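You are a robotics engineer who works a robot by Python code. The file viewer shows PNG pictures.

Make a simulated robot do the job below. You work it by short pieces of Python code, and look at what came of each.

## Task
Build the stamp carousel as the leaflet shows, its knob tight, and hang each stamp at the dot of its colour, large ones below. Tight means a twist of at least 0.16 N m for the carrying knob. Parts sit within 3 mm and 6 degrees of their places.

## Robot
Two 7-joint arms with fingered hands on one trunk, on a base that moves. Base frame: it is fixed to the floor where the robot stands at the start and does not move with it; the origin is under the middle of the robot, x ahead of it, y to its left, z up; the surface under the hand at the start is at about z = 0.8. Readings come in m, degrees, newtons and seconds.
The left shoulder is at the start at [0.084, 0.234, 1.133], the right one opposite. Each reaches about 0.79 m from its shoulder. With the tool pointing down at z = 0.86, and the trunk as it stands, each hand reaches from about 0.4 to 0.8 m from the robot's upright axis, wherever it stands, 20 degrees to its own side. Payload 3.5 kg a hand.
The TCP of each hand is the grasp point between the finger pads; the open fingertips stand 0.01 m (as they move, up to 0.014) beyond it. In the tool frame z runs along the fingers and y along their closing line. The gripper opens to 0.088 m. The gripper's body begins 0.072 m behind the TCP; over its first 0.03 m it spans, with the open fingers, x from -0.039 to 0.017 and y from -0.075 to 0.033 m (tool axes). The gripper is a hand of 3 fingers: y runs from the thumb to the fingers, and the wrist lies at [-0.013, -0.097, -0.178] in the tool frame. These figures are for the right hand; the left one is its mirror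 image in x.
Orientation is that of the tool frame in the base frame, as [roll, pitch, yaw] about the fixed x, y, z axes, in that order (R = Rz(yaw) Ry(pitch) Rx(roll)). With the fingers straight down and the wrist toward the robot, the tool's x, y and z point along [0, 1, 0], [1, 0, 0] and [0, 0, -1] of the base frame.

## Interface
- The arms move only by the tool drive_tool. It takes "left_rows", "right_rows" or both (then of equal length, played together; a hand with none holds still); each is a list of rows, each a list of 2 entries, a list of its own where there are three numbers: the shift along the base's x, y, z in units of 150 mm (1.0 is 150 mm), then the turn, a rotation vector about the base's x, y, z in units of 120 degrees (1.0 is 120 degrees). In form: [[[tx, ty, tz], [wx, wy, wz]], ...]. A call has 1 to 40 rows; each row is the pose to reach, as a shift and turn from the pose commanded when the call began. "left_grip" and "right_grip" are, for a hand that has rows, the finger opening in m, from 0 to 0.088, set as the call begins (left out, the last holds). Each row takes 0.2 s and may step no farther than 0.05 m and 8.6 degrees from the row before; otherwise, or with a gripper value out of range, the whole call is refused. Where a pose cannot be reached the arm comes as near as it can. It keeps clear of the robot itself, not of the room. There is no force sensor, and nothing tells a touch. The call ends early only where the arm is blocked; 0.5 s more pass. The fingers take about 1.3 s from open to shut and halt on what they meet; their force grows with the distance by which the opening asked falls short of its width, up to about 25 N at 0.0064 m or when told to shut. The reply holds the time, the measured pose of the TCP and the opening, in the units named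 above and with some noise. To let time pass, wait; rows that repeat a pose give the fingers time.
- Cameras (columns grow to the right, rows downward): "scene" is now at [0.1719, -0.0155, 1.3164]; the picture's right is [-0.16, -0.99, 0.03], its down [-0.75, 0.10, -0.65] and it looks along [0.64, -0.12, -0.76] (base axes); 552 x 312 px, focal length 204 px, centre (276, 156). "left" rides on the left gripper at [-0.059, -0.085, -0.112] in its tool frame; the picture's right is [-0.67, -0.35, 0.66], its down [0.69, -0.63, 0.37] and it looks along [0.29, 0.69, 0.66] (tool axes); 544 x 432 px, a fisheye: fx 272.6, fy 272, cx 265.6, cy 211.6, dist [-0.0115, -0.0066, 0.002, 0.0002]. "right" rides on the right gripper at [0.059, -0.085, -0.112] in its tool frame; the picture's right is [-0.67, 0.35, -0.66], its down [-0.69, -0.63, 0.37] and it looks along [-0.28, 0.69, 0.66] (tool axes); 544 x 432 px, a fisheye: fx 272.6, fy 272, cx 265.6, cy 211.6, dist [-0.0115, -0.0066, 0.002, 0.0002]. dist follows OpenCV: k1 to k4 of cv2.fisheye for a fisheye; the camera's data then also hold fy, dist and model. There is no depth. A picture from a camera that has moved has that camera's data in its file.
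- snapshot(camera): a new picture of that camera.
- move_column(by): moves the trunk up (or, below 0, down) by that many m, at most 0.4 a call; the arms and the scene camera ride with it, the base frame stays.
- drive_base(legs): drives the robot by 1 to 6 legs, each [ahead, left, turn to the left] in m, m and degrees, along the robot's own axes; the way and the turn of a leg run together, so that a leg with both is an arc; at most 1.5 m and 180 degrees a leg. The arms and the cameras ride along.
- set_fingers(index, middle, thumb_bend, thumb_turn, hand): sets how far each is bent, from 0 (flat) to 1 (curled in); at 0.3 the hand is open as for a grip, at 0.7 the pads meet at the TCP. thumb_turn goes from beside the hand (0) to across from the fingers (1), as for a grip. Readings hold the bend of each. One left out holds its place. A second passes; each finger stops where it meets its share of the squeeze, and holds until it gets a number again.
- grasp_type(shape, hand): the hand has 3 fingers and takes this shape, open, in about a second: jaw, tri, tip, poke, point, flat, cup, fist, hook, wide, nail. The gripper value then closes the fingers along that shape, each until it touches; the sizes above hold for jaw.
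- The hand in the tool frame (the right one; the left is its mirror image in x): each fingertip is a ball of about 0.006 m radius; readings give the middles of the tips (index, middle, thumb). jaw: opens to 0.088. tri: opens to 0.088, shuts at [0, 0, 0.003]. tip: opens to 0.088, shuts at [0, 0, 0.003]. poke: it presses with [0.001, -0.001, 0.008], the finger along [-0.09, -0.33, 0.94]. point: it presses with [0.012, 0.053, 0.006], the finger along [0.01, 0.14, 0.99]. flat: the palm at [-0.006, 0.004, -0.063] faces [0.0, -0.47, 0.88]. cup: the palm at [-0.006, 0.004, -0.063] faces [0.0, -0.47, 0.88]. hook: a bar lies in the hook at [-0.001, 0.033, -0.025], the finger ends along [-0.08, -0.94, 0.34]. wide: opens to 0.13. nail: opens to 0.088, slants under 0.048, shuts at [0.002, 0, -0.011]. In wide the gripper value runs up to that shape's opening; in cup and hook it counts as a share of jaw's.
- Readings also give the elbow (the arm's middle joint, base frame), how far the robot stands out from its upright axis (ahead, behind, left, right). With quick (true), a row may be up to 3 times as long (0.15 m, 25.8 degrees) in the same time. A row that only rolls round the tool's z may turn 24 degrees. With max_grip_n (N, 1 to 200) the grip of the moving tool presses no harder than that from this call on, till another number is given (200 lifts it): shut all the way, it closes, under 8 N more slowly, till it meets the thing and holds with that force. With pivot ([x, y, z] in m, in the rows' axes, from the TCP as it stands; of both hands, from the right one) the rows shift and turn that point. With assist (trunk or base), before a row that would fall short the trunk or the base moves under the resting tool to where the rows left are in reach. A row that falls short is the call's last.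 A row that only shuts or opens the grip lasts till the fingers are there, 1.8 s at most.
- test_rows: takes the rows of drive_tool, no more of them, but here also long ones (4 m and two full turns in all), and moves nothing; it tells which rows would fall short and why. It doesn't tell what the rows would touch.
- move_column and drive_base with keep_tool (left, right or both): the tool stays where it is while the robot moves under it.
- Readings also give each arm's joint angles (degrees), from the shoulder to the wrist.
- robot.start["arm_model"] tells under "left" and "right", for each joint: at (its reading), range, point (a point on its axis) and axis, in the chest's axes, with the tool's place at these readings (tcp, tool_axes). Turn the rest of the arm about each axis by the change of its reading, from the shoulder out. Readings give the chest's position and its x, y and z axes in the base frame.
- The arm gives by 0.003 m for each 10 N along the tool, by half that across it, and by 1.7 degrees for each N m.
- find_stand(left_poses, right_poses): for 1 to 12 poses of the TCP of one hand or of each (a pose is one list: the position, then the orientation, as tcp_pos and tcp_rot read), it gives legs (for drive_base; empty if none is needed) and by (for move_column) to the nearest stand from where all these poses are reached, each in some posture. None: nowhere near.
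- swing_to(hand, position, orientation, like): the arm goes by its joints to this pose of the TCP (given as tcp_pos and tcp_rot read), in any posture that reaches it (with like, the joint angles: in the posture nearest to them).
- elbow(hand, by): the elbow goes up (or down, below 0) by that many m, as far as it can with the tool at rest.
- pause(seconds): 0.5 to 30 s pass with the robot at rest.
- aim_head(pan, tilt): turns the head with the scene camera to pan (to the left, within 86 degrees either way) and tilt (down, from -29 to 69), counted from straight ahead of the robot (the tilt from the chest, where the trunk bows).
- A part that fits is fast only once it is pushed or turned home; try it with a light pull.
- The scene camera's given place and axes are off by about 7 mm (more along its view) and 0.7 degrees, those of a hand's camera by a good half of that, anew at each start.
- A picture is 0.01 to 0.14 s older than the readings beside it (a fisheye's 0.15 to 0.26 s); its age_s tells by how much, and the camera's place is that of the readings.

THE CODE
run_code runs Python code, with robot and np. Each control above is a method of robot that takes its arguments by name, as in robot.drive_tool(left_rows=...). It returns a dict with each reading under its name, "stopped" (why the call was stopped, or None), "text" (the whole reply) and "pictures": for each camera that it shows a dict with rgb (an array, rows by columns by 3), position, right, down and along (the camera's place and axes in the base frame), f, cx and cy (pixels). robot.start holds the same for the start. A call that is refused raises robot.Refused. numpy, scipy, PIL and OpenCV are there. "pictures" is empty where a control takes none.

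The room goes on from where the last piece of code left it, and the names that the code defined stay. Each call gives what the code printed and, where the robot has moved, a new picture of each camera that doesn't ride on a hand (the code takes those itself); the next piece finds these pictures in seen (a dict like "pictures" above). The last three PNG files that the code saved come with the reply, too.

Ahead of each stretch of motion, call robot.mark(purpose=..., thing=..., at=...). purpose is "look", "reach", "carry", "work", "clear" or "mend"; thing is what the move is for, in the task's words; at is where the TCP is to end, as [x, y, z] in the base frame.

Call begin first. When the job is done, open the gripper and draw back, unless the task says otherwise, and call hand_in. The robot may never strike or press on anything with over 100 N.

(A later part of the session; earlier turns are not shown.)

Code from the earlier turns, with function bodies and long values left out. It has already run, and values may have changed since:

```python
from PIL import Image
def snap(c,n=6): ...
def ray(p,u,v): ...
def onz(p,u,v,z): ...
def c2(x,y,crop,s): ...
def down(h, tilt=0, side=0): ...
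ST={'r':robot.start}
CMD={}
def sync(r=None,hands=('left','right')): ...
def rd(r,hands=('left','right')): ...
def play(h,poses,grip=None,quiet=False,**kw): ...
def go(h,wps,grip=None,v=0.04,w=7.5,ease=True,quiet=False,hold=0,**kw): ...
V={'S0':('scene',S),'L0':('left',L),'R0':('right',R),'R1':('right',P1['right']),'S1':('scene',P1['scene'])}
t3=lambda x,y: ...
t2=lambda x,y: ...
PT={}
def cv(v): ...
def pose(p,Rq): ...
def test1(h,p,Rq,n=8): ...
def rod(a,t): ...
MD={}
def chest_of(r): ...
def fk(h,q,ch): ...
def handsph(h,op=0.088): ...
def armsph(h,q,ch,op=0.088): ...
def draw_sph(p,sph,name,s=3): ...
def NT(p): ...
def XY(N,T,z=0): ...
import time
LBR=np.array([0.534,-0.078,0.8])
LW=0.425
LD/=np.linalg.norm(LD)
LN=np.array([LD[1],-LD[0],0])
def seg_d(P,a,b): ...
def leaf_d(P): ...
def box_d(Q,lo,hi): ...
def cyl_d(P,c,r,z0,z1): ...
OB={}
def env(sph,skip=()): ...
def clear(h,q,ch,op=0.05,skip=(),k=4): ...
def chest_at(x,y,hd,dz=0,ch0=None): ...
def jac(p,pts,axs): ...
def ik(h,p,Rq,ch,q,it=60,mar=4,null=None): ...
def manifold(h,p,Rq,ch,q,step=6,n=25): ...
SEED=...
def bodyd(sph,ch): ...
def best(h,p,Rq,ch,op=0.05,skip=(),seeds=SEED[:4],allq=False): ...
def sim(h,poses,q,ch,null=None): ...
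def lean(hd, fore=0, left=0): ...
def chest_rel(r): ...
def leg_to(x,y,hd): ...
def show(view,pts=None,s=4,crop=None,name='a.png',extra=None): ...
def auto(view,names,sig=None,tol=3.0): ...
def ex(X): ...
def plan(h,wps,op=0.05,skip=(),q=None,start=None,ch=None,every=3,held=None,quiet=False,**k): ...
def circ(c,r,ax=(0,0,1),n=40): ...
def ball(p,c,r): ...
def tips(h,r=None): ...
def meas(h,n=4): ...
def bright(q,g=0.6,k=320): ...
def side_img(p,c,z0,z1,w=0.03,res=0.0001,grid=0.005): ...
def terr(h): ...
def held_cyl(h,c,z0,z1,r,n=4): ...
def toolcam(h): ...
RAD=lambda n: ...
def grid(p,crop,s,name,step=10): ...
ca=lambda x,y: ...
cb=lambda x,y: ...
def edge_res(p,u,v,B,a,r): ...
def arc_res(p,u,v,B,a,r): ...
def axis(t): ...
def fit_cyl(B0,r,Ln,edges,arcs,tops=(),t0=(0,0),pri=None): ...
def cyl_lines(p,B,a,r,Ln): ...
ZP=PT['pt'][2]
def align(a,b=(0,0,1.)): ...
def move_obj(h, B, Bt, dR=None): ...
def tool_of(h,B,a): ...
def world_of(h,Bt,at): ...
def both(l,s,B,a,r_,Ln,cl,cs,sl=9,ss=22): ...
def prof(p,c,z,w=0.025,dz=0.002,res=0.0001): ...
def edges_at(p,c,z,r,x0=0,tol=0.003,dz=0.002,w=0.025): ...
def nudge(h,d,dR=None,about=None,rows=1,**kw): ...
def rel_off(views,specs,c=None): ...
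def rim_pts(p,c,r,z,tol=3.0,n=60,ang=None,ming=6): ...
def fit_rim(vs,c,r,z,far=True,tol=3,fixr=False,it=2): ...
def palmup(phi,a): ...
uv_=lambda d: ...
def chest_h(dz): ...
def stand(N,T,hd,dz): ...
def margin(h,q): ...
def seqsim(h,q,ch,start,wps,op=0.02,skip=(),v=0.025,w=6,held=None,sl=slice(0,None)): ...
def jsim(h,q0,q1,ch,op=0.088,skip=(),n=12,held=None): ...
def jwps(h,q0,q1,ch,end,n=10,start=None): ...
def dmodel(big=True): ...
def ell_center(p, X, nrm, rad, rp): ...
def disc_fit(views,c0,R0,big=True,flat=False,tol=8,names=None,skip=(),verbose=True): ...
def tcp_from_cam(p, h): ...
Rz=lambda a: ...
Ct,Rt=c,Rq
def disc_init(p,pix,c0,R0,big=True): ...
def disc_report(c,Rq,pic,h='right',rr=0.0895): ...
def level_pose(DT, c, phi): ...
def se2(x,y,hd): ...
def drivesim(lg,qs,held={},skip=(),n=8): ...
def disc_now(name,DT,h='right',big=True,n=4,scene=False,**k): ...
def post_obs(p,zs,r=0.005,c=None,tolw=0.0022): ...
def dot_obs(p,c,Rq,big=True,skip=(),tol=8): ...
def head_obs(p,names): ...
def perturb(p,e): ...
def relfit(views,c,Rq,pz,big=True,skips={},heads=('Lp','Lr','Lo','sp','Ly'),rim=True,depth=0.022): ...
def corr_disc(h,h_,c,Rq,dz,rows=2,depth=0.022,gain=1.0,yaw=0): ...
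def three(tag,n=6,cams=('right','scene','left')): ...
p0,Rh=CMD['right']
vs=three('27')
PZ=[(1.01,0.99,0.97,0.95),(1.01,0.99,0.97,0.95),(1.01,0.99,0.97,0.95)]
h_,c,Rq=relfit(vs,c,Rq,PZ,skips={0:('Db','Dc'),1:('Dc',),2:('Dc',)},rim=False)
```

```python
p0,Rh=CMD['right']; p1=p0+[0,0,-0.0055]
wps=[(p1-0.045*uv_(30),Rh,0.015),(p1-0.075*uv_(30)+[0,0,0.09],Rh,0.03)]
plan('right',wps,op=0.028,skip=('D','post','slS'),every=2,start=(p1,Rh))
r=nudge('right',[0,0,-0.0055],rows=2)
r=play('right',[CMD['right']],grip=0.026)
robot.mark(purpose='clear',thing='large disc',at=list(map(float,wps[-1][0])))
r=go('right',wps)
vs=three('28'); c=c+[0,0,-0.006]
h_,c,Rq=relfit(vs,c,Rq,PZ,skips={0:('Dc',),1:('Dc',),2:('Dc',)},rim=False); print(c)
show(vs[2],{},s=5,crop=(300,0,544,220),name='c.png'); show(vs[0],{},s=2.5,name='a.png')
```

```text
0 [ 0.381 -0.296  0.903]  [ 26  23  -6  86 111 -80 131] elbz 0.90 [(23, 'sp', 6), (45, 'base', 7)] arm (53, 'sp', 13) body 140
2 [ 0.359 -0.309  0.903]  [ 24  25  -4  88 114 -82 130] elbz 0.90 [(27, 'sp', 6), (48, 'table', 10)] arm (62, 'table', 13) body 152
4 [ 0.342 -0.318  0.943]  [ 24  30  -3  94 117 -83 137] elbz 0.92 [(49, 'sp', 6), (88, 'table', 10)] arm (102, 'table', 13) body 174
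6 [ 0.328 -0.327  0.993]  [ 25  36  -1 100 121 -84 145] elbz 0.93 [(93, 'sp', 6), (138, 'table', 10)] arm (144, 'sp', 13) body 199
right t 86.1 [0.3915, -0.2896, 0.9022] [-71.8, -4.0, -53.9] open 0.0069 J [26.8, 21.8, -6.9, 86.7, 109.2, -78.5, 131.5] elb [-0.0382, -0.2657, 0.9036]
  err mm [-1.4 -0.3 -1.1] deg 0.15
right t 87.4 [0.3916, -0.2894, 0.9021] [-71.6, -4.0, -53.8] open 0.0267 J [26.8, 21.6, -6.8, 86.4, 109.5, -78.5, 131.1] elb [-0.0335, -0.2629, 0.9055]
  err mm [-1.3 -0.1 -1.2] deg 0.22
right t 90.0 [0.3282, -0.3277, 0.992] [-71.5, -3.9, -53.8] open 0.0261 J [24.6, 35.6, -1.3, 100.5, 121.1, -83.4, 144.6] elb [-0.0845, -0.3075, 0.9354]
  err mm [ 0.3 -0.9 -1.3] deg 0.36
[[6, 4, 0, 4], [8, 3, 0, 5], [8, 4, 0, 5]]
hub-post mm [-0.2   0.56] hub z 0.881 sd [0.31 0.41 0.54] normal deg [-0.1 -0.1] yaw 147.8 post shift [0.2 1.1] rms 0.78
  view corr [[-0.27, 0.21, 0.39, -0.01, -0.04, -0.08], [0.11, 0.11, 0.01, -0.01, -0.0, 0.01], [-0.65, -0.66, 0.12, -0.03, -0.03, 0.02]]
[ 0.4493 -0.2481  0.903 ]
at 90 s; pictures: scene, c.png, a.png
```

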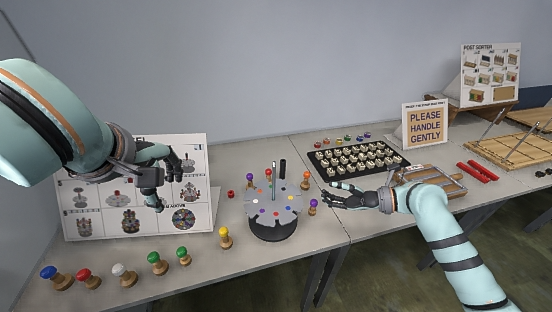

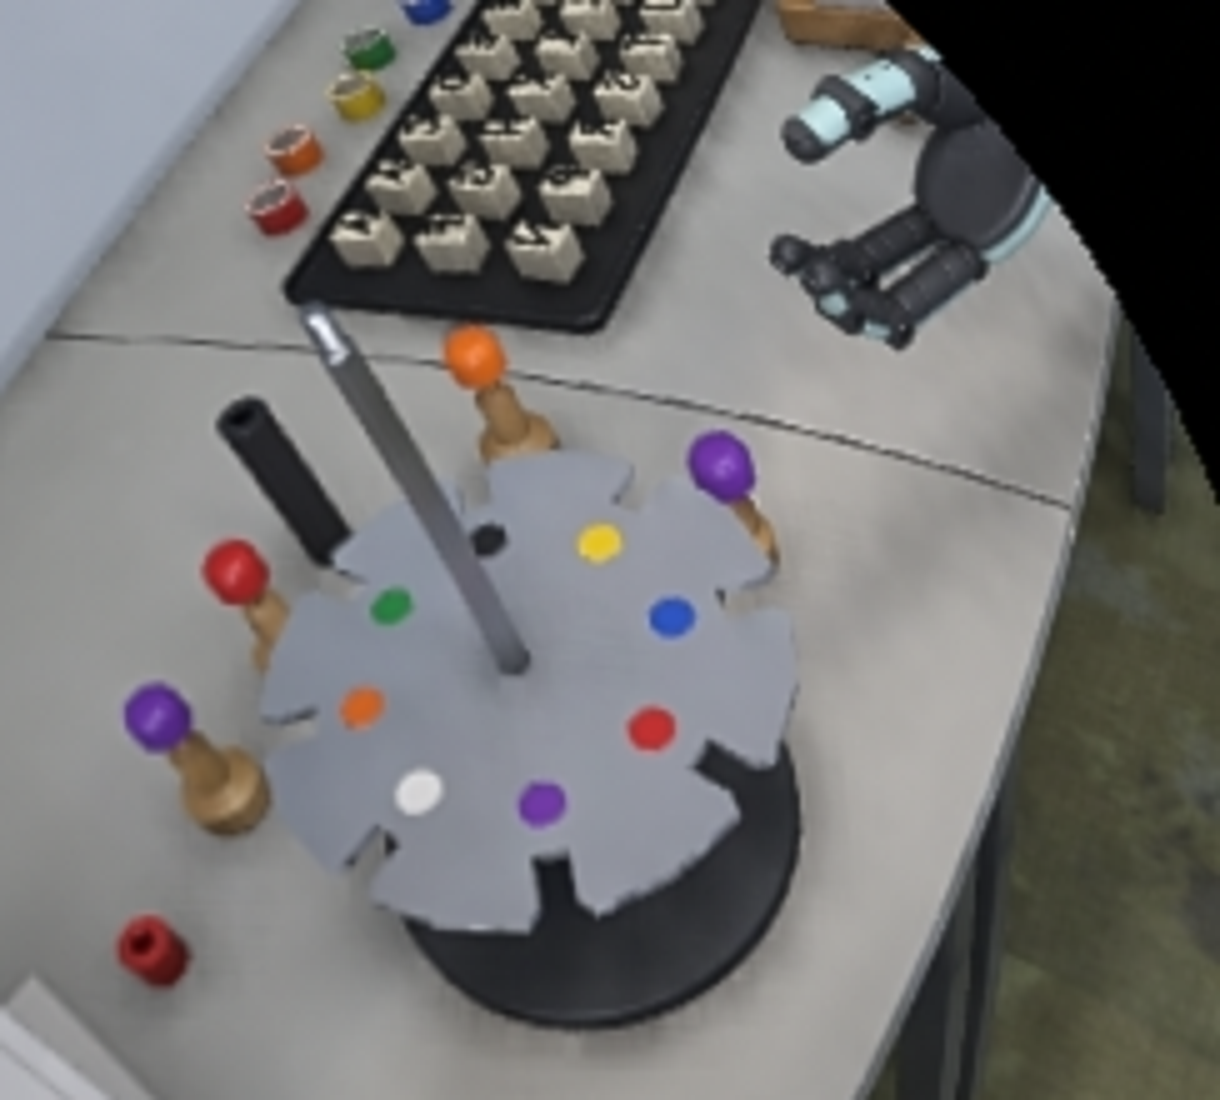

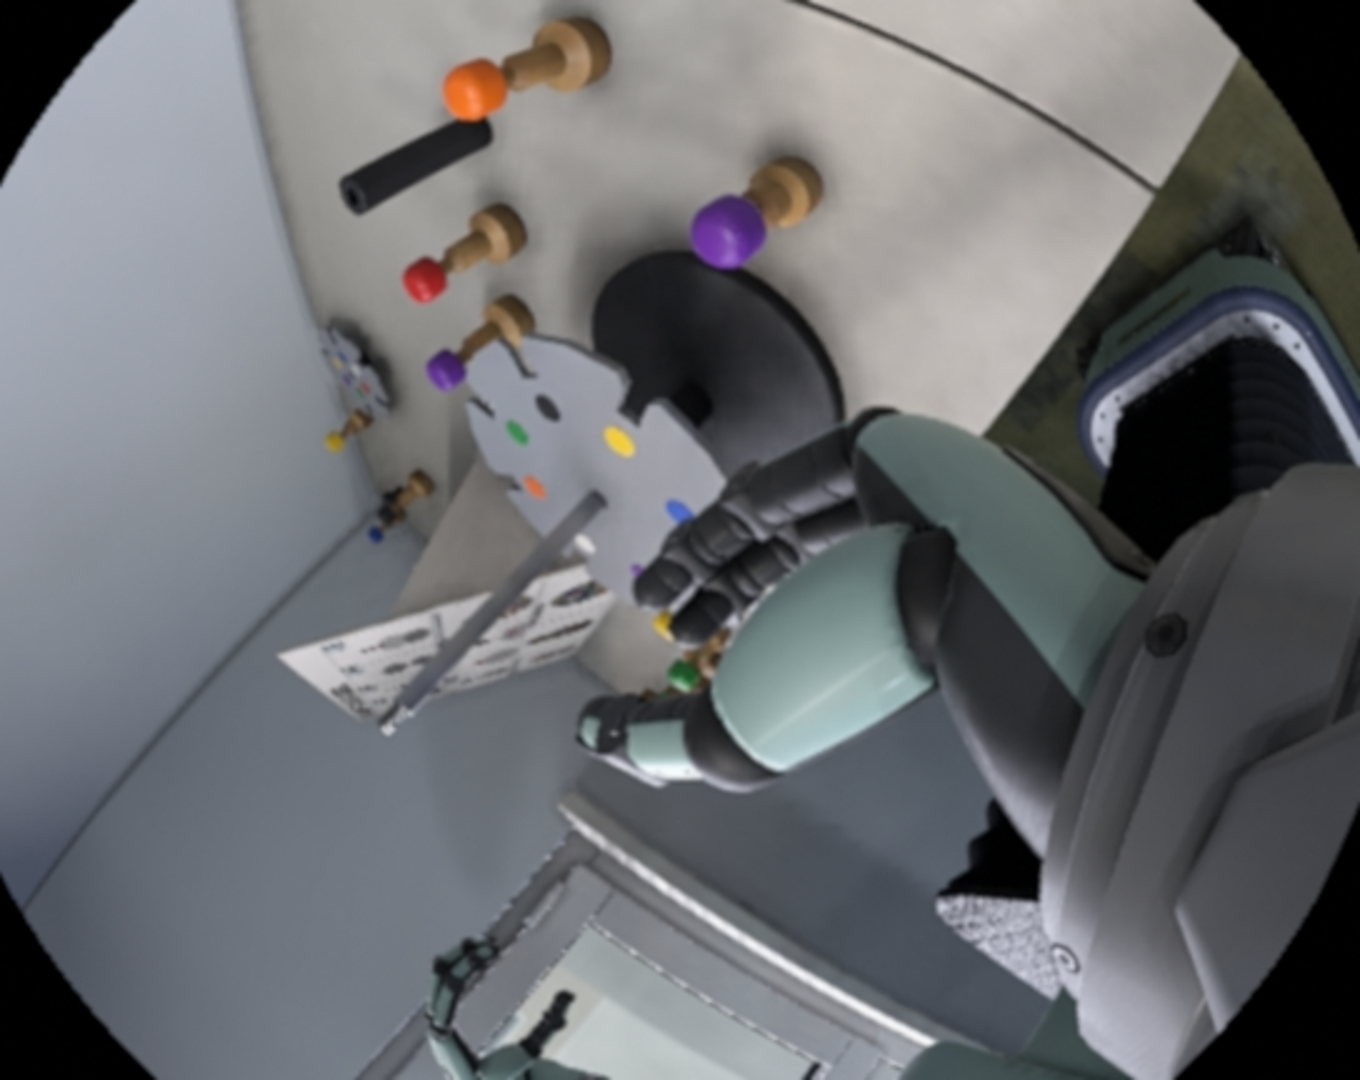

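```python
POST=np.array([0.4494,-0.2489]); ZD=0.903; YAWD=147.8
OB['post']=(POST,.005,.8,1.047); OB['base']=(POST,.08,.8,.815); OB['slS']=(POST,.012,.8,.88); OB['D']=(POST,.09,.899,.903)
q=cv('R16'); 
def on_disc(p,u,v,c,Rq):
    d=ray(p,u,v); n=Rq.apply([0,0,1]); X=p['position']+d*((c-p['position'])@n)/(d@n); return Rq.inv().apply(X-c)
for xy in [(590,497),(678,535),(640,382),(740,410),(625,330),(785,398),(400,285),(165,510),(235,485)]:
    X=on_disc(q,*c2(*xy,(100,130),5),Ct,Rt); k=round(np.degrees(np.arctan2(X[1],X[0]))/45)*45; print(xy,np.round(Rz(-k).apply(X)[:2]*1000,1))
SEEDL=[[60,80,-100,90,105,-90,110],[90,60,-80,120,110,-120,130],[60,50,-60,80,105,-100,60]]
t0=time.time()
def sweep(h,p,ch,hs,op=0.04,skip=(),f=down,seeds=SEEDL):
    out=[]
    for hh in hs:
        res=best(h,p,f(hh),ch,op=op,skip=skip,seeds=seeds,allq=True); res=[x for x in res if x[1][5]<-15 and margin(h,x[1])>10]
        out.append((hh,int(res[0][0]*1000) if res else None))
    return out
for st in [(0.17,0.245,-95,0.04),(0.17,0.245,-95,0.12)]:
    ch=stand(*st); print(st)
    print(' slL',sweep('left',[*PT['slL'][:2],0.885],ch,range(-120,1,30),skip=('slL',)))
    print(' post',sweep('left',[*POST,1.14],ch,range(-200,61,20),skip=('post',)))
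    print(' knob z',sweep('left',[*POST,1.05],ch,range(-240,61,20),skip=('post',)))
    print(' d',sweep('left',[*PT['dc'][:2],0.812],ch,(-94,-34,26),op=0.13,skip=('d','table')))
    print(' red',sweep('left',[*PT['red'][:2],0.818],ch,range(-180,61,30),skip=('red','table')))
    print(' knob',sweep('left',[*PT['knob'][:2],0.825],ch,range(-30,61,15),skip=('knob','table')))
    print(' Lk',sweep('left',[*PT['Lk'][:2],0.87],ch,range(-120,91,30),skip=('Lk','table')))
print(time.time()-t0)
```

```text
(590, 497) [69.5  5.5]
(678, 535) [69.3 -5.4]
(640, 382) [84.5  5.7]
(740, 410) [86.1 -5.6]
(625, 330) [89.3  9.5]
(785, 398) [89.4 -9.5]
(400, 285) [83.8 34.1]
(165, 510) [69.3  5.3]
(235, 485) [69.  -5.3]
(0.17, 0.245, -95, 0.04)
 slL [(-120, 52), (-90, 57), (-60, 57), (-30, 54), (0, None)]
 post [(-200, None), (-180, None), (-160, 178), (-140, 144), (-120, None), (-100, None), (-80, None), (-60, None), (-40, 137), (-20, None), (0, None), (20, None), (40, None), (60, None)]
 knob z [(-240, None), (-220, None), (-200, None), (-180, 132), (-160, 141), (-140, None), (-120, None), (-100, None), (-80, None), (-60, None), (-40, None), (-20, None), (0, None), (20, None), (40, None), (60, None)]
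 d [(-94, None), (-34, 20), (26, 45)]
 red [(-180, 0), (-150, -53), (-120, None), (-90, -60), (-60, None), (-30, None), (0, None), (30, None), (60, None)]
 knob [(-30, None), (-15, None), (0, None), (15, 15), (30, 26), (45, 32), (60, 15)]
 Lk [(-120, None), (-90, None), (-60, None), (-30, -24), (0, -15), (30, 11), (60, 49), (90, None)]
(0.17, 0.245, -95, 0.12)
 slL [(-120, 52), (-90, 62), (-60, 57), (-30, 54), (0, None)]
 post [(-200, None), (-180, 201), (-160, 187), (-140, 153), (-120, None), (-100, None), (-80, None), (-60, None), (-40, None), (-20, None), (0, None), (20, None), (40, None), (60, None)]
 knob z [(-240, None), (-220, 97), (-200, 130), (-180, 132), (-160, 151), (-140, 152), (-120, None), (-100, None), (-80, None), (-60, None), (-40, None), (-20, None), (0, None), (20, None), (40, None), (60, None)]
 d [(-94, None), (-34, 33), (26, 49)]
 red [(-180, 3), (-150, -53), (-120, -54), (-90, -60), (-60, -39), (-30, -5), (0, 12), (30, None), (60, None)]
 knob [(-30, None), (-15, -20), (0, 0), (15, 18), (30, 33), (45, 40), (60, 15)]
 Lk [(-120, None), (-90, None), (-60, None), (-30, None), (0, None), (30, 3), (60, None), (90, 33)]
12.785340070724487
at 90 s; pictures: none, as the robot has not moved
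```

```python
def tangent(v,xy,base):
    p=cv(v); d=ray(p,*xy); o=p['position']; b=np.array([*base[:2],0]); t=((b-o)[:2]@d[:2])/(d[:2]@d[:2]); X=o+t*d; rel=Rz(-base[2]).apply(X-b)
    print(v,'tangent point robot frame',rel,'dist',np.hypot(*rel[:2]).round(3))
for xy in [(1090,1258),(1110,1205),(1135,1165)]: tangent('R18',t3(*xy),(0.122,-0.0857,7.5))
for xy in [(1085,1250),(1100,1280)]: tangent('R17',t3(*xy),(0.122,-0.0857,7.5))
tangent('R19',t3(1158,1040),(0.122,-0.0857,7.5))
for xy in [(938,907),(972,840),(990,810)]: tangent('R28',c2(*xy,(0,0),2.5),(0.0295,0.1151,-38.3))
def hrange(h,p,ch,q0,h0,f=down,op=0.04,skip=(),mar=8,minc=0.01):
    q,ok=ik(h,np.array(p),f(h0),ch,q0,mar=mar)
    if not ok: return None
    out=[]
    for sg in (-1,1):
        qq=q.copy();hh=h0
        while abs(hh-h0)<260:
            q2,ok=ik(h,np.array(p),f(hh+5*sg),ch,qq,mar=mar,it=25)
            if not ok or np.abs(q2-qq).max()>25: break
            sp=armsph(h,q2,ch,op)
            if min(min(v[13:].min() for v in env(sp,skip).values()),bodyd(sp,ch))<minc: break
            qq=q2;hh+=5*sg
        out.append((hh,np.round(qq).astype(int).tolist()))
    return out
for st in [(0.18,0.30,-90,0.12),(0.18,0.30,-90,0.04),(0.17,0.31,-80,0.12),(0.0,0.12,-38,0.04),(0.08,0.05,-30,0.04)]:
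    ch=stand(*st); print(st)
    print('  left',hrange('left',[*POST,1.05],ch,[90,60,-80,120,110,-120,130],st[2]-20,skip=('post',)))
    print('  right',hrange('right',[*POST,1.05],ch,[80,50,-30,80,110,-120,60],st[2]+40,skip=('post',)))
```

```text
R18 tangent point robot frame [0.1821 0.0963 0.8943] dist 0.206
R18 tangent point robot frame [0.184  0.0967 0.8418] dist 0.208
R18 tangent point robot frame [0.1755 0.0947 0.7991] dist 0.199
R17 tangent point robot frame [0.1712 0.1002 0.7861] dist 0.198
R17 tangent point robot frame [0.1555 0.0954 0.8159] dist 0.182
R19 tangent point robot frame [0.1809 0.0897 0.9155] dist 0.202
R28 tangent point robot frame [0.1482 0.1272 0.9047] dist 0.195
R28 tangent point robot frame [0.1489 0.1275 0.8387] dist 0.196
R28 tangent point robot frame [0.146  0.1263 0.8062] dist 0.193
(0.18, 0.3, -90, 0.12)
  left [(-225, [70, 50, -56, 83, 156, -116, -49]), (-55, [82, 53, -76, 122, 101, -127, 163])]
  right [(-120, [78, -15, -49, 63, 83, -156, 163]), (50, [91, -11, -36, 21, 127, -119, -52])]
(0.18, 0.3, -90, 0.04)
  left [(-205, [72, 59, -43, 97, 154, -110, -24]), (-20, [151, 34, -138, 113, 138, -79, 164])]
  right [(-140, [137, -6, -108, 54, 151, -113, 164]), (60, [102, -8, -32, 27, 142, -138, -38])]
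(0.17, 0.31, -80, 0.12)
  left [(-225, [75, 29, -51, 62, 156, -133, -47]), (-5, [132, 13, -138, 86, 147, -80, 164])]
  right [(-110, [77, 3, -56, 78, 93, -154, 164]), (65, [87, -2, -36, 26, 135, -132, -52])]
(0.0, 0.12, -38, 0.04)
  left [(-178, [103, 4, -38, 14, 149, -143, -46]), (27, [130, 7, -116, 57, 149, -113, 164])]
  right [(-108, [135, 18, -124, 73, 149, -102, 164]), (97, [87, 21, -34, 49, 155, -147, -25])]
(0.08, 0.05, -30, 0.04)
  left [(-175, [88, 18, -46, 69, 155, -129, -26]), (30, [149, 8, -122, 83, 155, -93, 164])]
  right [(-100, [153, 17, -134, 99, 155, -83, 164]), (105, [77, 35, -39, 87, 156, -129, -17])]
at 90 s; pictures: none, as the robot has not moved
```

```python
def ikall(h,p,Rq,ch,op=0.04,skip=(),n=14,mar=8,sl=13):
    res=[]; rg=MD[h]['rng']; r_=np.random.default_rng(1)
    seeds=[np.array([r_.uniform(20,120),r_.uniform(20,100),r_.uniform(-120,-10),r_.uniform(40,120),r_.uniform(60,150),r_.uniform(-140,-50),r_.uniform(-90,160)]) for i in range(n)]
    for s_ in seeds:
        q,ok=ik(h,np.array(p),Rq,ch,s_,mar=mar,it=80)
        if not ok or q[5]>-10 or q[4]<0 or any(np.abs(q-x[1]).max()<14 for x in res): continue
        for qq in manifold(h,np.array(p),Rq,ch,q,step=10,n=14):
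            if margin(h,qq)<mar-0.1 or qq[5]>-10: continue
            sp=armsph(h,qq,ch,op); e=env(sp,skip); c_,nm=min((v[sl:].min(),k) for k,v in e.items()); b=bodyd(sp,ch)
            res.append((min(c_,b),qq,nm if c_<b else 'body'))
    res.sort(key=lambda x:-x[0]); return res
def sweep(h,p,ch,hs,op=0.04,skip=(),f=down,**k):
    out=[]
    for hh in hs:
        res=ikall(h,p,f(hh),ch,op,skip,**k); out.append((hh,(int(res[0][0]*1000),res[0][2],np.round(res[0][1]).astype(int).tolist()) if res else None))
    return out
t0=time.time()
for st in [(0.17,0.29,-90,0.04),(0.17,0.29,-90,0.12),(0.17,0.22,-90,0.08)]:
    ch=stand(*st); print(st)
    for x in sweep('left',[*PT['dc'][:2],0.815],ch,(-94,-34),op=0.13,skip=('d','table')): print('  d',x)
    for x in sweep('left',[*POST,1.07],ch,(-32,),op=0.13,skip=('post',)): print('  post',x)
    for x in sweep('left',[*PT['knob'][:2],0.825],ch,(40,),skip=('knob','table')): print('  knob',x)
print(time.time()-t0)
```

```text
(0.17, 0.29, -90, 0.04)
  d (-94, (-1, 'leaf', [-3, 94, -29, 77, 151, -27, -49]))
  d (-34, (20, 'leaf', [90, 97, -138, 95, 44, -34, 130]))
  post (-32, (138, 'body', [148, 48, -129, 119, 127, -88, 163]))
  knob (40, (22, 'leaf', [77, 108, -138, 83, 94, -52, 145]))
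(0.17, 0.29, -90, 0.12)
  d (-94, (0, 'leaf', [13, 78, -47, 59, 150, -29, -57]))
  d (-34, (30, 'leaf', [70, 78, -135, 79, 32, -28, 149]))
  post (-32, (132, 'body', [137, 34, -138, 115, 116, -70, 163]))
  knob (40, (35, 'leaf', [57, 87, -138, 69, 104, -38, 144]))
(0.17, 0.22, -90, 0.08)
  d (-94, (-9, 'leaf', [-14, 84, -18, 68, 151, -34, -59]))
  d (-34, (30, 'leaf', [76, 95, -139, 91, 20, -27, 151]))
  post (-32, None)
  knob (40, (32, 'leaf', [57, 99, -139, 73, 102, -32, 135]))
3.094506025314331
at 90 s; pictures: none, as the robot has not moved
```

```python
lg=[0.12,0.0,0.0]; r=ST['r']
drivesim(lg,{h:r[h+'_joint angles'] for h in ('left','right')},n=2)
x0,y0,h0=r['robot x, y, heading']; c0,M0=chest_of(r); chA=(c0+0.12*uv_(h0),M0)
for x in sweep('right',[*PT['slL'][:2],0.885],chA,(-40,-20,0,20),skip=('slL',)): print('slL',x)
for x in sweep('right',[*POST,1.14],chA,(-40,-20,0,20),skip=('post',)): print('post',x)
for x in sweep('right',[*PT['red'][:2],0.815],chA,(0,20,40,60,80),skip=('red','table'),sl=0): print('red',x)
qv,ok=ik('right',np.array([*PT['slL'][:2],0.94]),down(-10),chA,[60,50,-20,70,105,-115,70]); print(qv)
jsim('right',r['right_joint angles'],qv,chA,op=0.04,n=8)
```

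```text
0.00 [-0.02  0.12] [[(47, 'wall', 24), (223, 'sill', 21)], [(77, 'D', 3), (94, 'sp', 6)]] leg 0.25 wall 0.24
0.50 [0.04 0.1 ] [[(61, 'wall', 24), (190, 'leaf', 1)], [(68, 'D', 4), (77, 'sp', 7)]] leg 0.19 wall 0.25
1.00 [0.1  0.09] [[(75, 'wall', 24), (138, 'leaf', 1)], [(76, 'D', 4), (77, 'sp', 7)]] leg 0.13 wall 0.26
slL (-40, (58, 'post', [95, 33, -99, 74, 76, -61, 97]))
slL (-20, (61, 'post', [81, 37, -77, 74, 73, -60, 63]))
slL (0, (70, 'post', [110, 30, -134, 68, 152, -14, -10]))
slL (20, (86, 'D', [61, 3, 8, 57, 59, -100, -15]))
post (-40, (103, 'body', [95, 37, -47, 115, 129, -153, 151]))
post (-20, (118, 'body', [83, 31, -32, 116, 123, -154, 126]))
post (0, (135, 'body', [75, 24, -20, 115, 122, -155, 101]))
post (20, (149, 'body', [73, 19, -13, 110, 127, -153, 78]))
red (0, (-12, 'post', [51, -13, -21, 62, 30, -78, 25]))
red (20, (-32, 'post', [84, 13, -88, 58, 89, -39, 19]))
red (40, (-15, 'post', [87, 9, -93, 45, 130, -42, -30]))
red (60, None)
red (80, None)
[ 63.7279  23.3364 -29.6381  74.3668  67.0968 -89.6594  38.5322]
0.00 [ 0.42  -0.399  0.994] [(73, 'D', 4), (75, 'sp', 7)] 200
0.12 [ 0.446 -0.389  0.982] [(61, 'Lo', 6), (62, 'D', 1)] 191
0.25 [ 0.469 -0.38   0.969] [(46, 'Lo', 7), (54, 'D', 1)] 185
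0.38 [ 0.491 -0.373  0.957] [(42, 'Lo', 7), (52, 'D', 1)] 180
0.50 [ 0.511 -0.369  0.945] [(47, 'Lo', 7), (49, 'slL', 1)] 176
0.62 [ 0.529 -0.37   0.936] [(30, 'slL', 1), (44, 'D', 2)] 173
0.75 [ 0.545 -0.376  0.93 ] [(21, 'slL', 1), (47, 'D', 2)] 171
0.88 [ 0.561 -0.387  0.931] [(26, 'slL', 1), (55, 'Lr', 0)] 169
1.00 [ 0.576 -0.403  0.94 ] [(41, 'slL', 2), (64, 'post', 17)] 167
at 90 s; pictures: none, as the robot has not moved
```

```python
t0=time.time()
def search(h,p,ch,hs,fos=(0,),lfs=(0,),op=0.04,skip=(),top=6,n=5,sl=0,mar=10):
    out=[]
    for hh in hs:
        for fo in fos:
            for lf in lfs:
                res=ikall(h,p,lean(hh,fo,lf),ch,op,skip,n=n,sl=sl,mar=mar)
                if res: out.append((int(res[0][0]*1000),res[0][2],hh,fo,lf,np.round(res[0][1]).astype(int).tolist()))
    out.sort(key=lambda x:-x[0]+0.3*(abs(x[3])+abs(x[4]))); return out[:top]
chB=stand(0.17,0.29,-90,0.10); pr=[*PT['red'][:2],0.816]
for nm,h,ch,hs in [('a1 left','left',chA,range(-90,41,30)),('a1 right','right',chA,range(-30,91,30))]:
    print(nm); [print('  ',x) for x in search(h,pr,ch,hs,(-15,0),(-20,0,20),skip=('red','table'))]
OB['d_on']=(POST,.0615,1.0,1.016)
print('b left'); [print('  ',x) for x in search('left',pr,chB,list(range(-210,-149,30))+list(range(-30,91,30)),(-15,0),(-20,0,20),skip=('red','table'))]
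OB.pop('d_on'); print(time.time()-t0)
```

```text
a1 left
   (5, 'leaf', 0, 0, 0, [36, -3, -15, 87, 13, -118, 96])
   (11, 'leaf', 0, -15, -20, [54, -7, -5, 61, 26, -138, 101])
   (-1, 'leaf', 30, 0, 0, [48, 3, -26, 73, 44, -148, 154])
   (3, 'leaf', 0, -15, 0, [42, -5, -3, 82, 26, -126, 94])
   (1, 'Lp', 30, 0, -20, [88, 13, -99, 46, 118, -121, 156])
   (-6, 'leaf', -30, 0, 0, [76, 44, -87, 97, 58, -79, 117])
a1 right
   (5, 'leaf', -30, 0, 0, [112, -6, -134, 60, 93, -38, 111])
   (-5, 'leaf', 0, 0, 20, [79, 4, -80, 62, 51, -73, 65])
   (-7, 'post', 0, -15, 0, [105, -5, -133, 40, 148, -39, 25])
   (-13, 'post', 0, 0, 0, [51, -13, -21, 62, 30, -78, 25])
   (-8, 'post', 0, 0, -20, [80, 15, -84, 59, 92, -35, 36])
   (-8, 'D', 30, 0, 20, [49, -10, -27, 66, 34, -73, -10])
b left
   (2, 'leaf', 90, 0, 0, [82, 52, -123, 74, 153, -87, -137])
   (11, 'leaf', 0, -15, -20, [88, 53, -129, 89, 119, -74, 154])
   (0, 'leaf', 60, 0, 0, [78, 53, -113, 82, 132, -96, -142])
   (-1, 'leaf', -210, 0, 0, [59, 67, -89, 76, 154, -77, -100])
   (-4, 'leaf', -180, 0, 0, [54, 75, -88, 86, 153, -53, -89])
   (-6, 'leaf', -30, 0, 0, [11, 43, -29, 113, 46, -122, 137])
15.315547943115234
at 90 s; pictures: none, as the robot has not moved
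```

```python
q=cv('R1'); print([np.round([(X-LBR)@LN,(X-LBR)@LD],3) for X in [onz(q,*t3(*xy),0.805) for xy in [(320,395),(493,545),(662,362),(431,651),(703,330)]]],(PT['ltr']-LBR)@LN,(PT['ltr']-LBR)@LD,(PT['red']-LBR)@LN,(PT['red']-LBR)@LD)
def leaf_d(P):
    u=np.c_[(P-LBR)@LN,P[:,2]]; w=(P-LBR)@LD
    dw=np.maximum(np.maximum(-w,w-LW),0)
    sheet=np.hypot(seg_d(u,np.array([0,0.803]),np.array([0.148,1.067])),dw)-0.003
    foot=np.hypot(seg_d(u,np.array([0,0.803]),np.array([0.19,0.803])),dw)-0.002
    T_=np.array([[0,0.8],[0.128,1.03],[0.165,0.8]]); d=np.min([seg_d(u,T_[i],T_[(i+1)%3]) for i in range(3)],0); ins=np.ones(len(P),bool)
    for i in range(3):
        e=T_[(i+1)%3]-T_[i]; ins&=(e[0]*(u[:,1]-T_[i][1])-e[1]*(u[:,0]-T_[i][0]))<0
    dw2=np.maximum(0.085-w,w-LW+0.06); rib=np.where(ins,np.where(dw2>0,dw2,np.maximum(-d,dw2)),np.hypot(d,np.maximum(dw2,0)))
    return np.minimum(np.minimum(sheet,foot),rib)
t0=time.time(); pr=[*PT['red'][:2],0.818]
for nm,h,ch,hs in [('a1 left','left',chA,range(-60,41,20)),('a1 right','right',chA,range(-60,41,20))]:
    print(nm); [print('  ',x) for x in search(h,pr,ch,hs,(-15,0),(-15,0,15),skip=('red','table'),op=0.036,sl=3)]
OB['d_on']=(POST,.0615,1.0,1.016)
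print('b left'); [print('  ',x) for x in search('left',pr,chB,list(range(-210,-149,30))+list(range(-20,101,20)),(-15,0),(-15,0,15),skip=('red','table'),op=0.036,sl=3)]
OB.pop('d_on'); print(time.time()-t0)
```

```text
[array([0.028, 0.081]), array([0.18 , 0.084]), array([0.182, 0.342]), array([ 0.191, -0.002]), array([0.189, 0.422])] 0.14662324935194984 -0.002856563052611602 0.1412029542101845 -0.04500195498416592
a1 left
   (13, 'D', 20, 0, 0, [110, 17, -135, 79, 110, -70, 162])
   (13, 'D', 40, 0, 0, [49, -5, -15, 67, 34, -150, 158])
   (12, 'D', 0, 0, 0, [54, 26, -52, 89, 58, -124, 136])
   (16, 'leaf', 40, -15, 0, [49, 3, -15, 73, 56, -152, 162])
   (20, 'Lp', 0, -15, -15, [107, 19, -133, 68, 125, -70, 118])
   (15, 'leaf', 20, -15, 0, [44, -3, -7, 78, 34, -137, 124])
a1 right
   (15, 'post', 0, 0, 15, [114, -6, -137, 63, 81, -29, 87])
   (5, 'post', -20, 0, 0, [53, -11, -31, 62, 23, -84, 57])
   (1, 'D', -40, 0, -15, [48, -12, -28, 67, 17, -82, 78])
   (5, 'leaf', 20, -15, 15, [108, -6, -132, 47, 129, -36, 20])
   (-7, 'leaf', -40, 0, 0, [112, -9, -135, 56, 102, -46, 116])
   (1, 'post', 40, -15, 15, [109, -4, -134, 49, 147, -28, -18])
b left
   (9, 'Lp', 80, 0, 0, [88, 48, -133, 76, 154, -82, -146])
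   (7, 'd_on', 60, 0, 0, [82, 51, -120, 82, 134, -91, -145])
   (2, 'leaf', -20, 0, 0, [11, 35, -23, 111, 47, -134, 144])
   (10, 'd_on', 100, -15, 15, [89, 52, -130, 89, 132, -68, -111])
   (9, 'leaf', -20, -15, -15, [92, 54, -134, 99, 99, -66, 151])
   (9, 'leaf', 0, -15, -15, [92, 54, -134, 94, 113, -67, 158])
17.439873933792114
at 90 s; pictures: none, as the robot has not moved
```

```python
t0=time.time()
for st in [(0.15,0.0,-20,0.04),(0.15,-0.04,-20,0.10),(0.15,0.02,0,0.04),(0.15,0.02,0,0.10),(0.12,-0.08,-10,0.10),(0.15,0.1,-10,0.10)]:
    ch=stand(*st); print(st,NT(fk('right',SEED[0],ch)[2][1]))
    print('  red',search('right',pr,ch,range(-20,101,20),skip=('red','table'),op=0.036,sl=3,top=2))
    print('  post',[(x[2],x[5]) for x in search('right',[*POST,1.14],ch,range(-60,61,30),skip=('post',),top=5)])
print(time.time()-t0)
```

```text
(0.15, 0.0, -20, 0.04) [ 0.2402 -0.2298  1.1642]
  red [(14, 'D', 20, 0, 0, [95, 29, -108, 91, 54, -39, 86]), (14, 'Lp', 100, 0, 0, [62, 2, -24, 49, 100, -112, -48])]
  post [(60, [69, 28, -8, 124, 151, -151, 74]), (30, [103, 71, -59, 134, 118, -79, 66]), (-30, [117, 54, -67, 133, 134, -128, 159]), (-60, [158, 45, -111, 124, 141, -96, 161])]
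(0.15, -0.04, -20, 0.1) [ 0.2225 -0.2715  1.2289]
  red [(12, 'D', 40, 0, 0, [51, 8, -49, 63, 63, -61, 5]), (11, 'Lp', 60, 0, 0, [79, 13, -99, 52, 131, -33, -38])]
  post [(60, [58, 18, -15, 122, 132, -148, 62]), (0, [94, 49, -61, 134, 105, -111, 121]), (30, [60, 22, -22, 130, 121, -150, 94]), (-30, [112, 44, -78, 129, 118, -119, 160]), (-60, [154, 28, -118, 119, 134, -79, 159])]
(0.15, 0.02, 0, 0.04) [ 0.3134 -0.1651  1.1642]
  red [(14, 'D', 20, 0, 0, [103, 51, -131, 114, 28, -43, 127]), (14, 'Lp', 100, 0, 0, [84, 56, -102, 86, 151, -48, -71])]
  post []
(0.15, 0.02, 0, 0.1) [ 0.2973 -0.1727  1.2289]
  red [(14, 'D', 20, 0, 0, [86, 47, -122, 102, 25, -41, 120]), (14, 'Lp', 100, 0, 0, [35, 18, -11, 70, 97, -113, -45])]
  post []
(0.12, -0.08, -10, 0.1) [ 0.2316 -0.2954  1.2289]
  red [(12, 'D', 40, 0, 0, [76, 22, -97, 61, 84, -27, 23]), (11, 'Lp', 60, 0, 0, [73, 19, -87, 50, 119, -38, -31])]
  post [(60, [56, 20, -11, 121, 131, -151, 66]), (30, [59, 27, -20, 129, 118, -150, 97]), (0, [79, 44, -46, 131, 114, -138, 133]), (-30, [120, 48, -89, 126, 117, -110, 158]), (-60, [152, 30, -123, 115, 137, -82, 161])]
(0.15, 0.1, -10, 0.1) [ 0.2616 -0.1154  1.2289]
  red [(14, 'D', 20, 0, 0, [78, 51, -111, 100, 30, -35, 96]), (14, 'Lp', 100, 0, 0, [43, 27, -31, 65, 111, -104, -55])]
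  post []
6.915798664093018
at 90 s; pictures: none, as the robot has not moved
```

```python
STA=(0.115,-0.035,-22); x,y,_=XY(*STA[:2]); lg=leg_to(x,y,STA[2]); print(lg); r=ST['r']
drivesim(lg,{h:r[h+'_joint angles'] for h in ('left','right')},n=5)
chA=stand(*STA,0.04)
for x in sweep('right',[*PT['slL'][:2],0.885],chA,(-20,10,30),skip=('slL',),n=5): print('slL',x)
for x in sweep('right',[*POST,1.14],chA,(0,20,40,60),skip=('post',),n=5): print('post',x)
for x in sweep('right',pr,chA,(20,30,40,50),skip=('red','table'),op=0.036,sl=3,n=5): print('red',x)
```

```text
[0.15047239400620993, -0.13905483683221218, 16.299999999999997]
0.00 [-0.02  0.12] [[(47, 'wall', 24), (223, 'sill', 21)], [(77, 'D', 3), (94, 'sp', 6)]] leg 0.25 wall 0.24
0.20 [0.   0.08] [[(62, 'wall', 24), (216, 'post', 0)], [(68, 'D', 4), (78, 'sp', 6)]] leg 0.21 wall 0.28
0.40 [0.03 0.05] [[(77, 'wall', 24), (202, 'post', 0)], [(65, 'D', 4), (73, 'sp', 7)]] leg 0.17 wall 0.32
0.60 [0.06 0.02] [[(92, 'wall', 24), (184, 'leaf', 0)], [(68, 'D', 4), (76, 'sp', 7)]] leg 0.13 wall 0.37
0.80 [ 0.08 -0.01] [[(107, 'wall', 24), (166, 'leaf', 0)], [(62, 'Lo', 6), (78, 'D', 4)]] leg 0.08 wall 0.41
1.00 [ 0.11 -0.03] [[(122, 'wall', 24), (147, 'leaf', 0)], [(59, 'Lo', 7), (89, 'slL', 3)]] leg 0.04 wall 0.43
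slL (-20, (61, 'post', [117, 38, -134, 97, 63, -38, 122]))
slL (10, (81, 'D', [113, 45, -132, 94, 60, -15, 79]))
slL (30, (90, 'Lo', [104, 50, -120, 88, 126, -17, -10]))
post (0, (77, 'body', [86, 34, -34, 125, 129, -152, 132]))
post (20, (95, 'body', [77, 27, -23, 123, 129, -153, 107]))
post (40, (109, 'body', [73, 22, -15, 119, 133, -151, 84]))
post (60, (131, 'body', [72, 18, -11, 112, 144, -155, 68]))
red (20, (5, 'post', [83, 20, -88, 73, 66, -48, 59]))
red (30, (12, 'D', [96, 18, -109, 71, 82, -25, 45]))
red (40, (12, 'D', [100, 16, -117, 67, 117, -16, 4]))
red (50, (12, 'D', [80, 19, -81, 62, 102, -44, -6]))
at 90 s; pictures: none, as the robot has not moved
```

```python
robot.mark(purpose='reach',thing='long sleeve',at=[*map(float,PT['slL'][:2]),0.885])
r=robot.move_column(by=0.07); ST['r']=r
r=robot.drive_base(legs=[lg]); rd(r); sync(r); print(r['robot x, y, heading'],NT([*r['robot x, y, heading'][:2],0]),r['chest position'])
ch=chest_of(r)
RV=down(25); PV=np.array([*PT['slL'][:2],0.935])
res=ikall('right',PV,RV,ch,skip=('slL',)); [print(int(c_*1000),np.round(q_).astype(int),nm) for c_,q_,nm in sorted(res,key=lambda x:x[1][2])[::3]]
```

```text
left t 93.6 [0.5112, -0.0792, 1.1914] [180.0, -0.3, 65.4] open 0.0498 J [105.7, 77.2, -73.5, 134.9, 109.7, -96.5, 110.4] elb [0.4597, 0.26, 1.3685]
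right t 93.6 [0.5022, -0.4199, 1.062] [-71.8, -3.9, -37.3] open 0.0261 J [29.7, 53.7, -25.0, 95.3, 135.0, -59.8, 127.1] elb [0.0768, -0.5736, 1.0805]
[0.0868, -0.0811, -21.7] [ 0.1129 -0.037   0.    ] [0.0786, -0.0785, 1.2329]
110 [ 101   41 -128   79  150  -11  -28] post
110 [  98   43 -121   79  129  -15  -10] post
110 [  90   46 -108   80  110  -24    5] post
110 [ 78  48 -88  80  98 -37  11] post
110 [ 66  45 -67  79  91 -52  13] post
110 [ 55  38 -46  79  84 -67  12] post
110 [ 47  27 -26  79  76 -83   9] post
110 [ 43  13  -7  78  66 -97   3] post
at 94 s; pictures: scene
```

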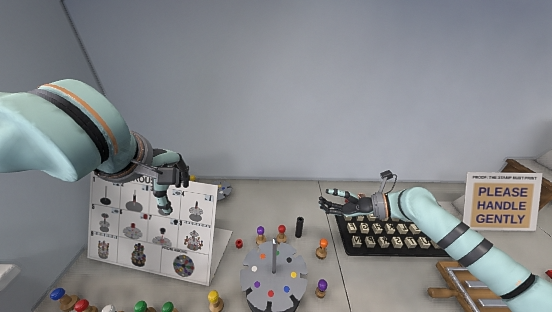

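```python
r=robot.aim_head(pan=-3,tilt=50); ST['r']=r; sync(r); ch=chest_of(r)
qv,ok=ik('right',PV,RV,ch,[49,30,-32,79,79,-78,10]); print(qv,ok)
wps=jwps('right',r['right_joint angles'],qv,ch,(PV,RV))
q1,w_,f_=plan('right',wps,op=0.045,every=8); print(w_,f_)
if w_[0]>15 and not f_:
    r=go('right',wps,grip=0.045)
    V['R30']=('right',snap('right',6)); V['S30']=('scene',snap('scene',6)); V['L30']=('left',snap('left',6))
    o=cyl_lines(cv('R30'),np.array([*PT['slL'][:2],0.802]),np.array([0,0,1.]),.012,.0905); show('R30',o,s=3)
```

```text
[ 48.5893  30.6352 -31.9749  78.01    78.6497 -77.8737   9.1475] True
0 [ 0.502 -0.418  1.059]  [ 30  53 -25  94 135 -61 124] elbz 1.08 [(122, 'Lo', 7), (135, 'slL', 3)] arm (149, 'Lo', 13) body 246
8 [ 0.51  -0.403  1.042]  [ 33  49 -25  91 126 -65 108] elbz 1.07 [(109, 'Lo', 7), (115, 'slL', 4)] arm (138, 'Lo', 13) body 235
16 [ 0.518 -0.39   1.02 ]  [ 35  45 -25  89 117 -68  91] elbz 1.07 [(95, 'slL', 4), (104, 'Lo', 7)] arm (131, 'Lo', 13) body 224
24 [ 0.526 -0.383  0.997]  [ 38  42 -26  86 109 -70  73] elbz 1.06 [(79, 'slL', 1), (99, 'Lr', 1)] arm (128, 'Lo', 13) body 214
32 [ 0.536 -0.381  0.974]  [ 41  39 -28  84 101 -72  56] elbz 1.06 [(61, 'slL', 1), (81, 'Lr', 1)] arm (128, 'Lo', 13) body 205
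40 [ 0.549 -0.385  0.954]  [ 44  37 -31  82  93 -73  39] elbz 1.07 [(47, 'slL', 1), (68, 'Lr', 1)] arm (122, 'slL', 13) body 197
48 [ 0.563 -0.394  0.94 ]  [ 48  35 -34  80  86 -74  22] elbz 1.08 [(38, 'slL', 1), (59, 'Lr', 0)] arm (113, 'post', 17) body 191
54 [ 0.576 -0.403  0.935]  [ 51  34 -37  78  81 -74  10] elbz 1.08 [(37, 'slL', 2), (56, 'Lr', 0)] arm (111, 'post', 17) body 188
(37, 'slL', 2) False
right t 100.1 [0.5757, -0.4029, 0.9346] [179.9, -0.1, 115.0] open 0.0435 J [50.6, 34.2, -37.3, 79.5, 80.7, -74.0, 11.1] elb [0.2126, -0.511, 1.0823]
  err mm [-0.1 -0.3 -0.4] deg 0.14
at 100 s; pictures: scene, a.png
```

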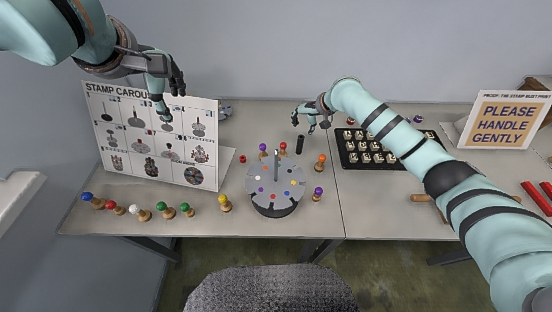

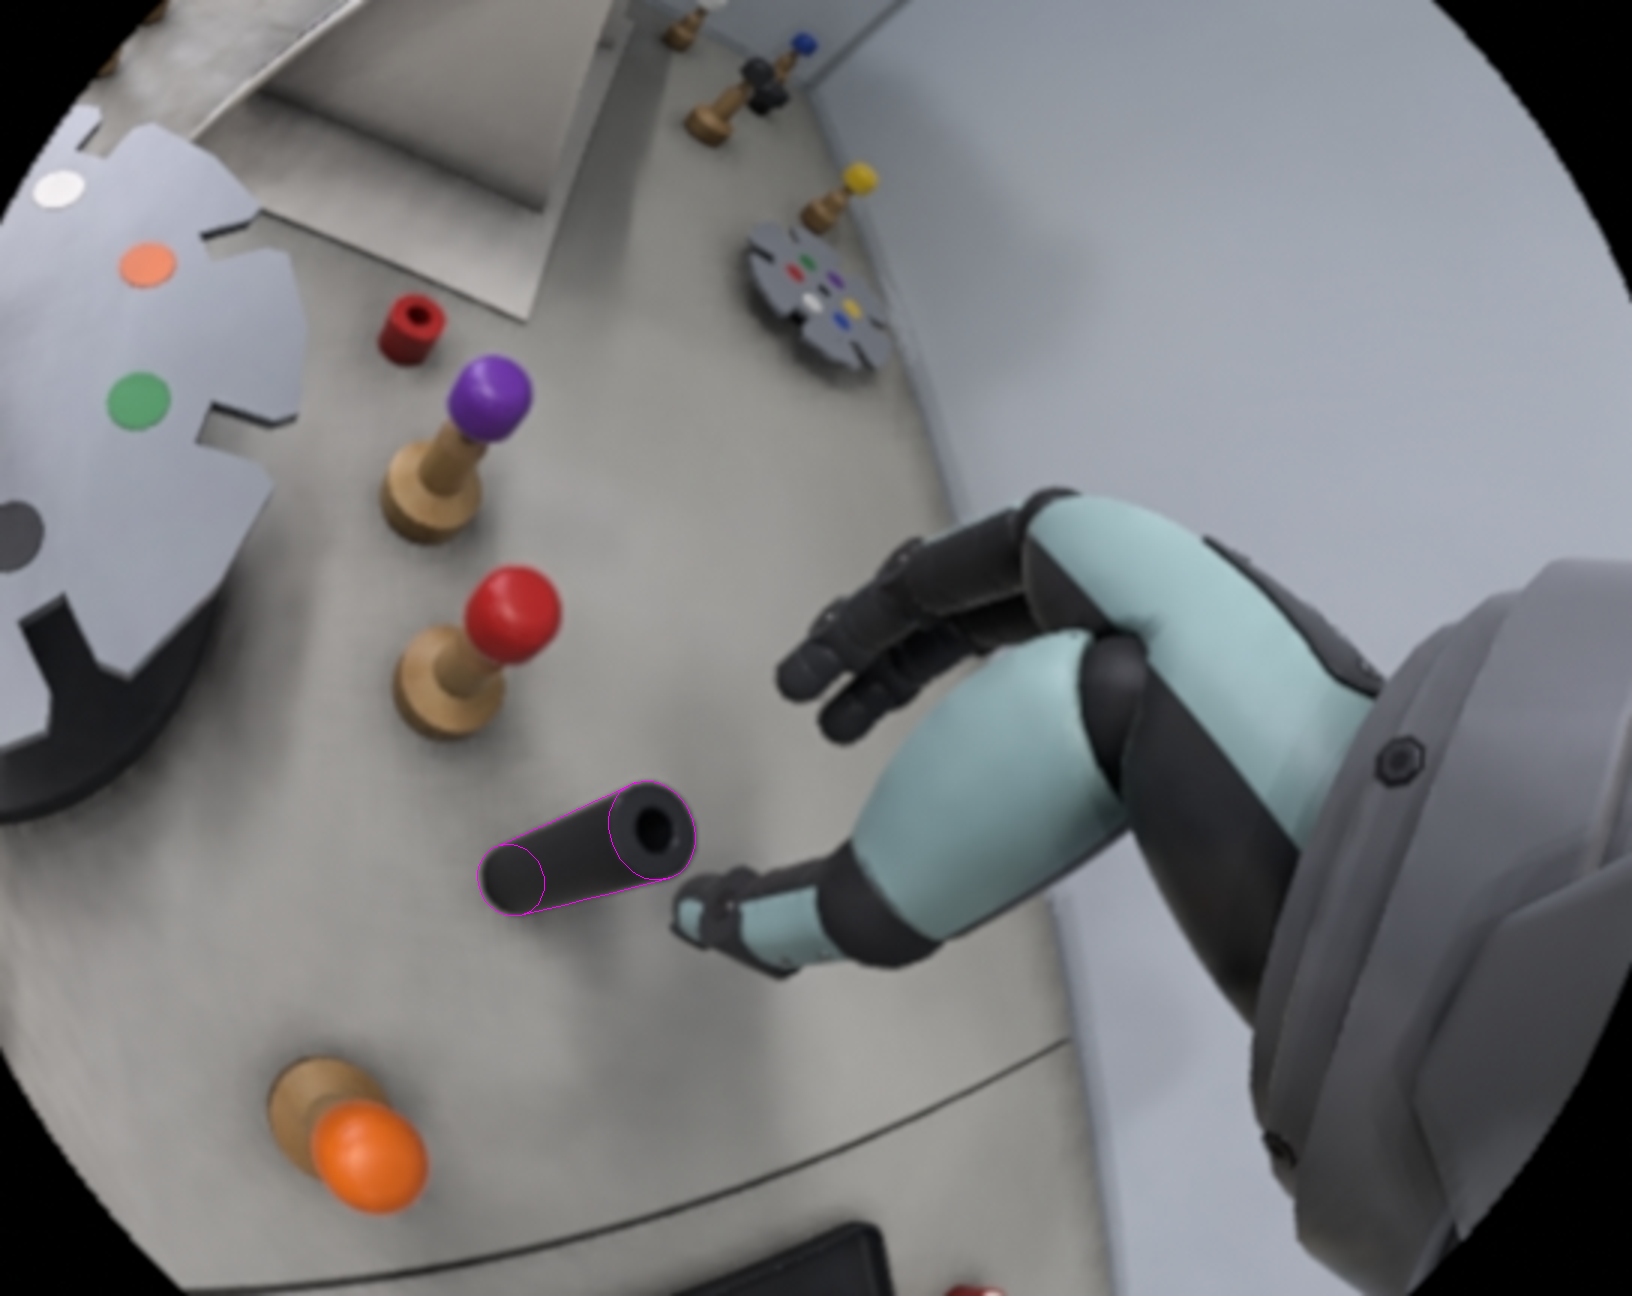

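```python
G=np.array([*PT['slL'][:2],0.8835])-RV.apply([-0.001,0.0005,0.003])
r=go('right',[(G+[0,0,0.012],RV,0.025),(G,RV,0.01)])
r=play('right',[CMD['right']],grip=0.0,max_grip_n=15); print(r['right_fingertips'])
RP=down(32); PP=np.array([*POST,ZP+0.018+0.085])
wps=[(G+[0,0,0.03],RV,0.02),(G+[-0.01,0.01,0.19],RV),(PP+[0.03,-0.04,0.005],RP),(PP,RP,0.025)]
HS=np.array([[0,0,z_,0.012] for z_ in (0.01,0.04,0.075)])
q1,w_,f_=plan('right',wps,op=0.02,skip=('slL',),held=HS,every=5); print(w_,f_)
if 0.015<r['right_opening']<0.026 and not f_:
    robot.mark(purpose='carry',thing='long sleeve',at=[*map(float,POST),0.995])
    r=go('right',wps); vs=three('31')
    Image.fromarray(np.hstack([side_img(bright(p,0.7,290),POST,1.0,1.17,0.03,0.00016) for p in vs])).save('a.png')
```

```text
right t 101.3 [0.5758, -0.4023, 0.886] [179.8, -0.2, 115.0] open 0.0435 J [47.4, 31.2, -38.2, 74.3, 77.0, -67.6, 4.8] elb [0.2054, -0.4996, 1.066]
  err mm [ 0.8 -0.4 -0.5] deg 0.28
right t 102.8 [0.5758, -0.4023, 0.8863] [179.8, -0.1, 115.0] open 0.0159 J [47.4, 31.2, -38.2, 74.4, 77.0, -67.6, 4.9] elb [0.2054, -0.4996, 1.066]
  err mm [ 0.8 -0.4 -0.2] deg 0.22
[[0.005, 0.0138, 0.0027], [-0.0097, 0.0118, 0.0034], [0.0005, -0.0166, 0.0028]]
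0 [ 0.575 -0.402  0.906]  [ 49  32 -38  76  78 -70   7] elbz 1.07 [(19, 'table', 34), (36, 'Lr', 33)] arm (109, 'D', 17) body 181
5 [ 0.571 -0.398  0.982]  [ 54  37 -37  84  85 -80  17] elbz 1.10 [(40, 'Lr', 34), (73, 'Lo', 34)] arm (116, 'post', 17) body 200
10 [ 0.566 -0.393  1.055]  [ 60  41 -36  88  92 -88  25] elbz 1.14 [(96, 'Lr', 34), (111, 'D', 34)] arm (155, 'post', 17) body 212
15 [ 0.536 -0.357  1.103]  [ 64  44 -37  99  98 -94  36] elbz 1.17 [(122, 'D', 34), (122, 'post', 34)] arm (176, 'post', 17) body 209
20 [ 0.495 -0.308  1.139]  [ 69  46 -38 110 104 -98  47] elbz 1.19 [(60, 'post', 34), (149, 'D', 34)] arm (181, 'post', 13) body 184
24 [ 0.449 -0.249  1.149]  [ 73  45 -43 121 104 -99  62] elbz 1.21 [(15, 'post', 34), (159, 'D', 34)] arm (174, 'post', 13) body 119
(15, 'post', 34) False
right t 106.0 [0.4496, -0.248, 1.1491] [-180.0, 0.0, 122.0] open 0.0143 J [73.8, 44.6, -42.6, 121.2, 104.4, -99.7, 63.0] elb [0.2439, -0.538, 1.211]
  err mm [0.2 0.9 0.5] deg 0.0
at 106 s; pictures: scene, a.png
```

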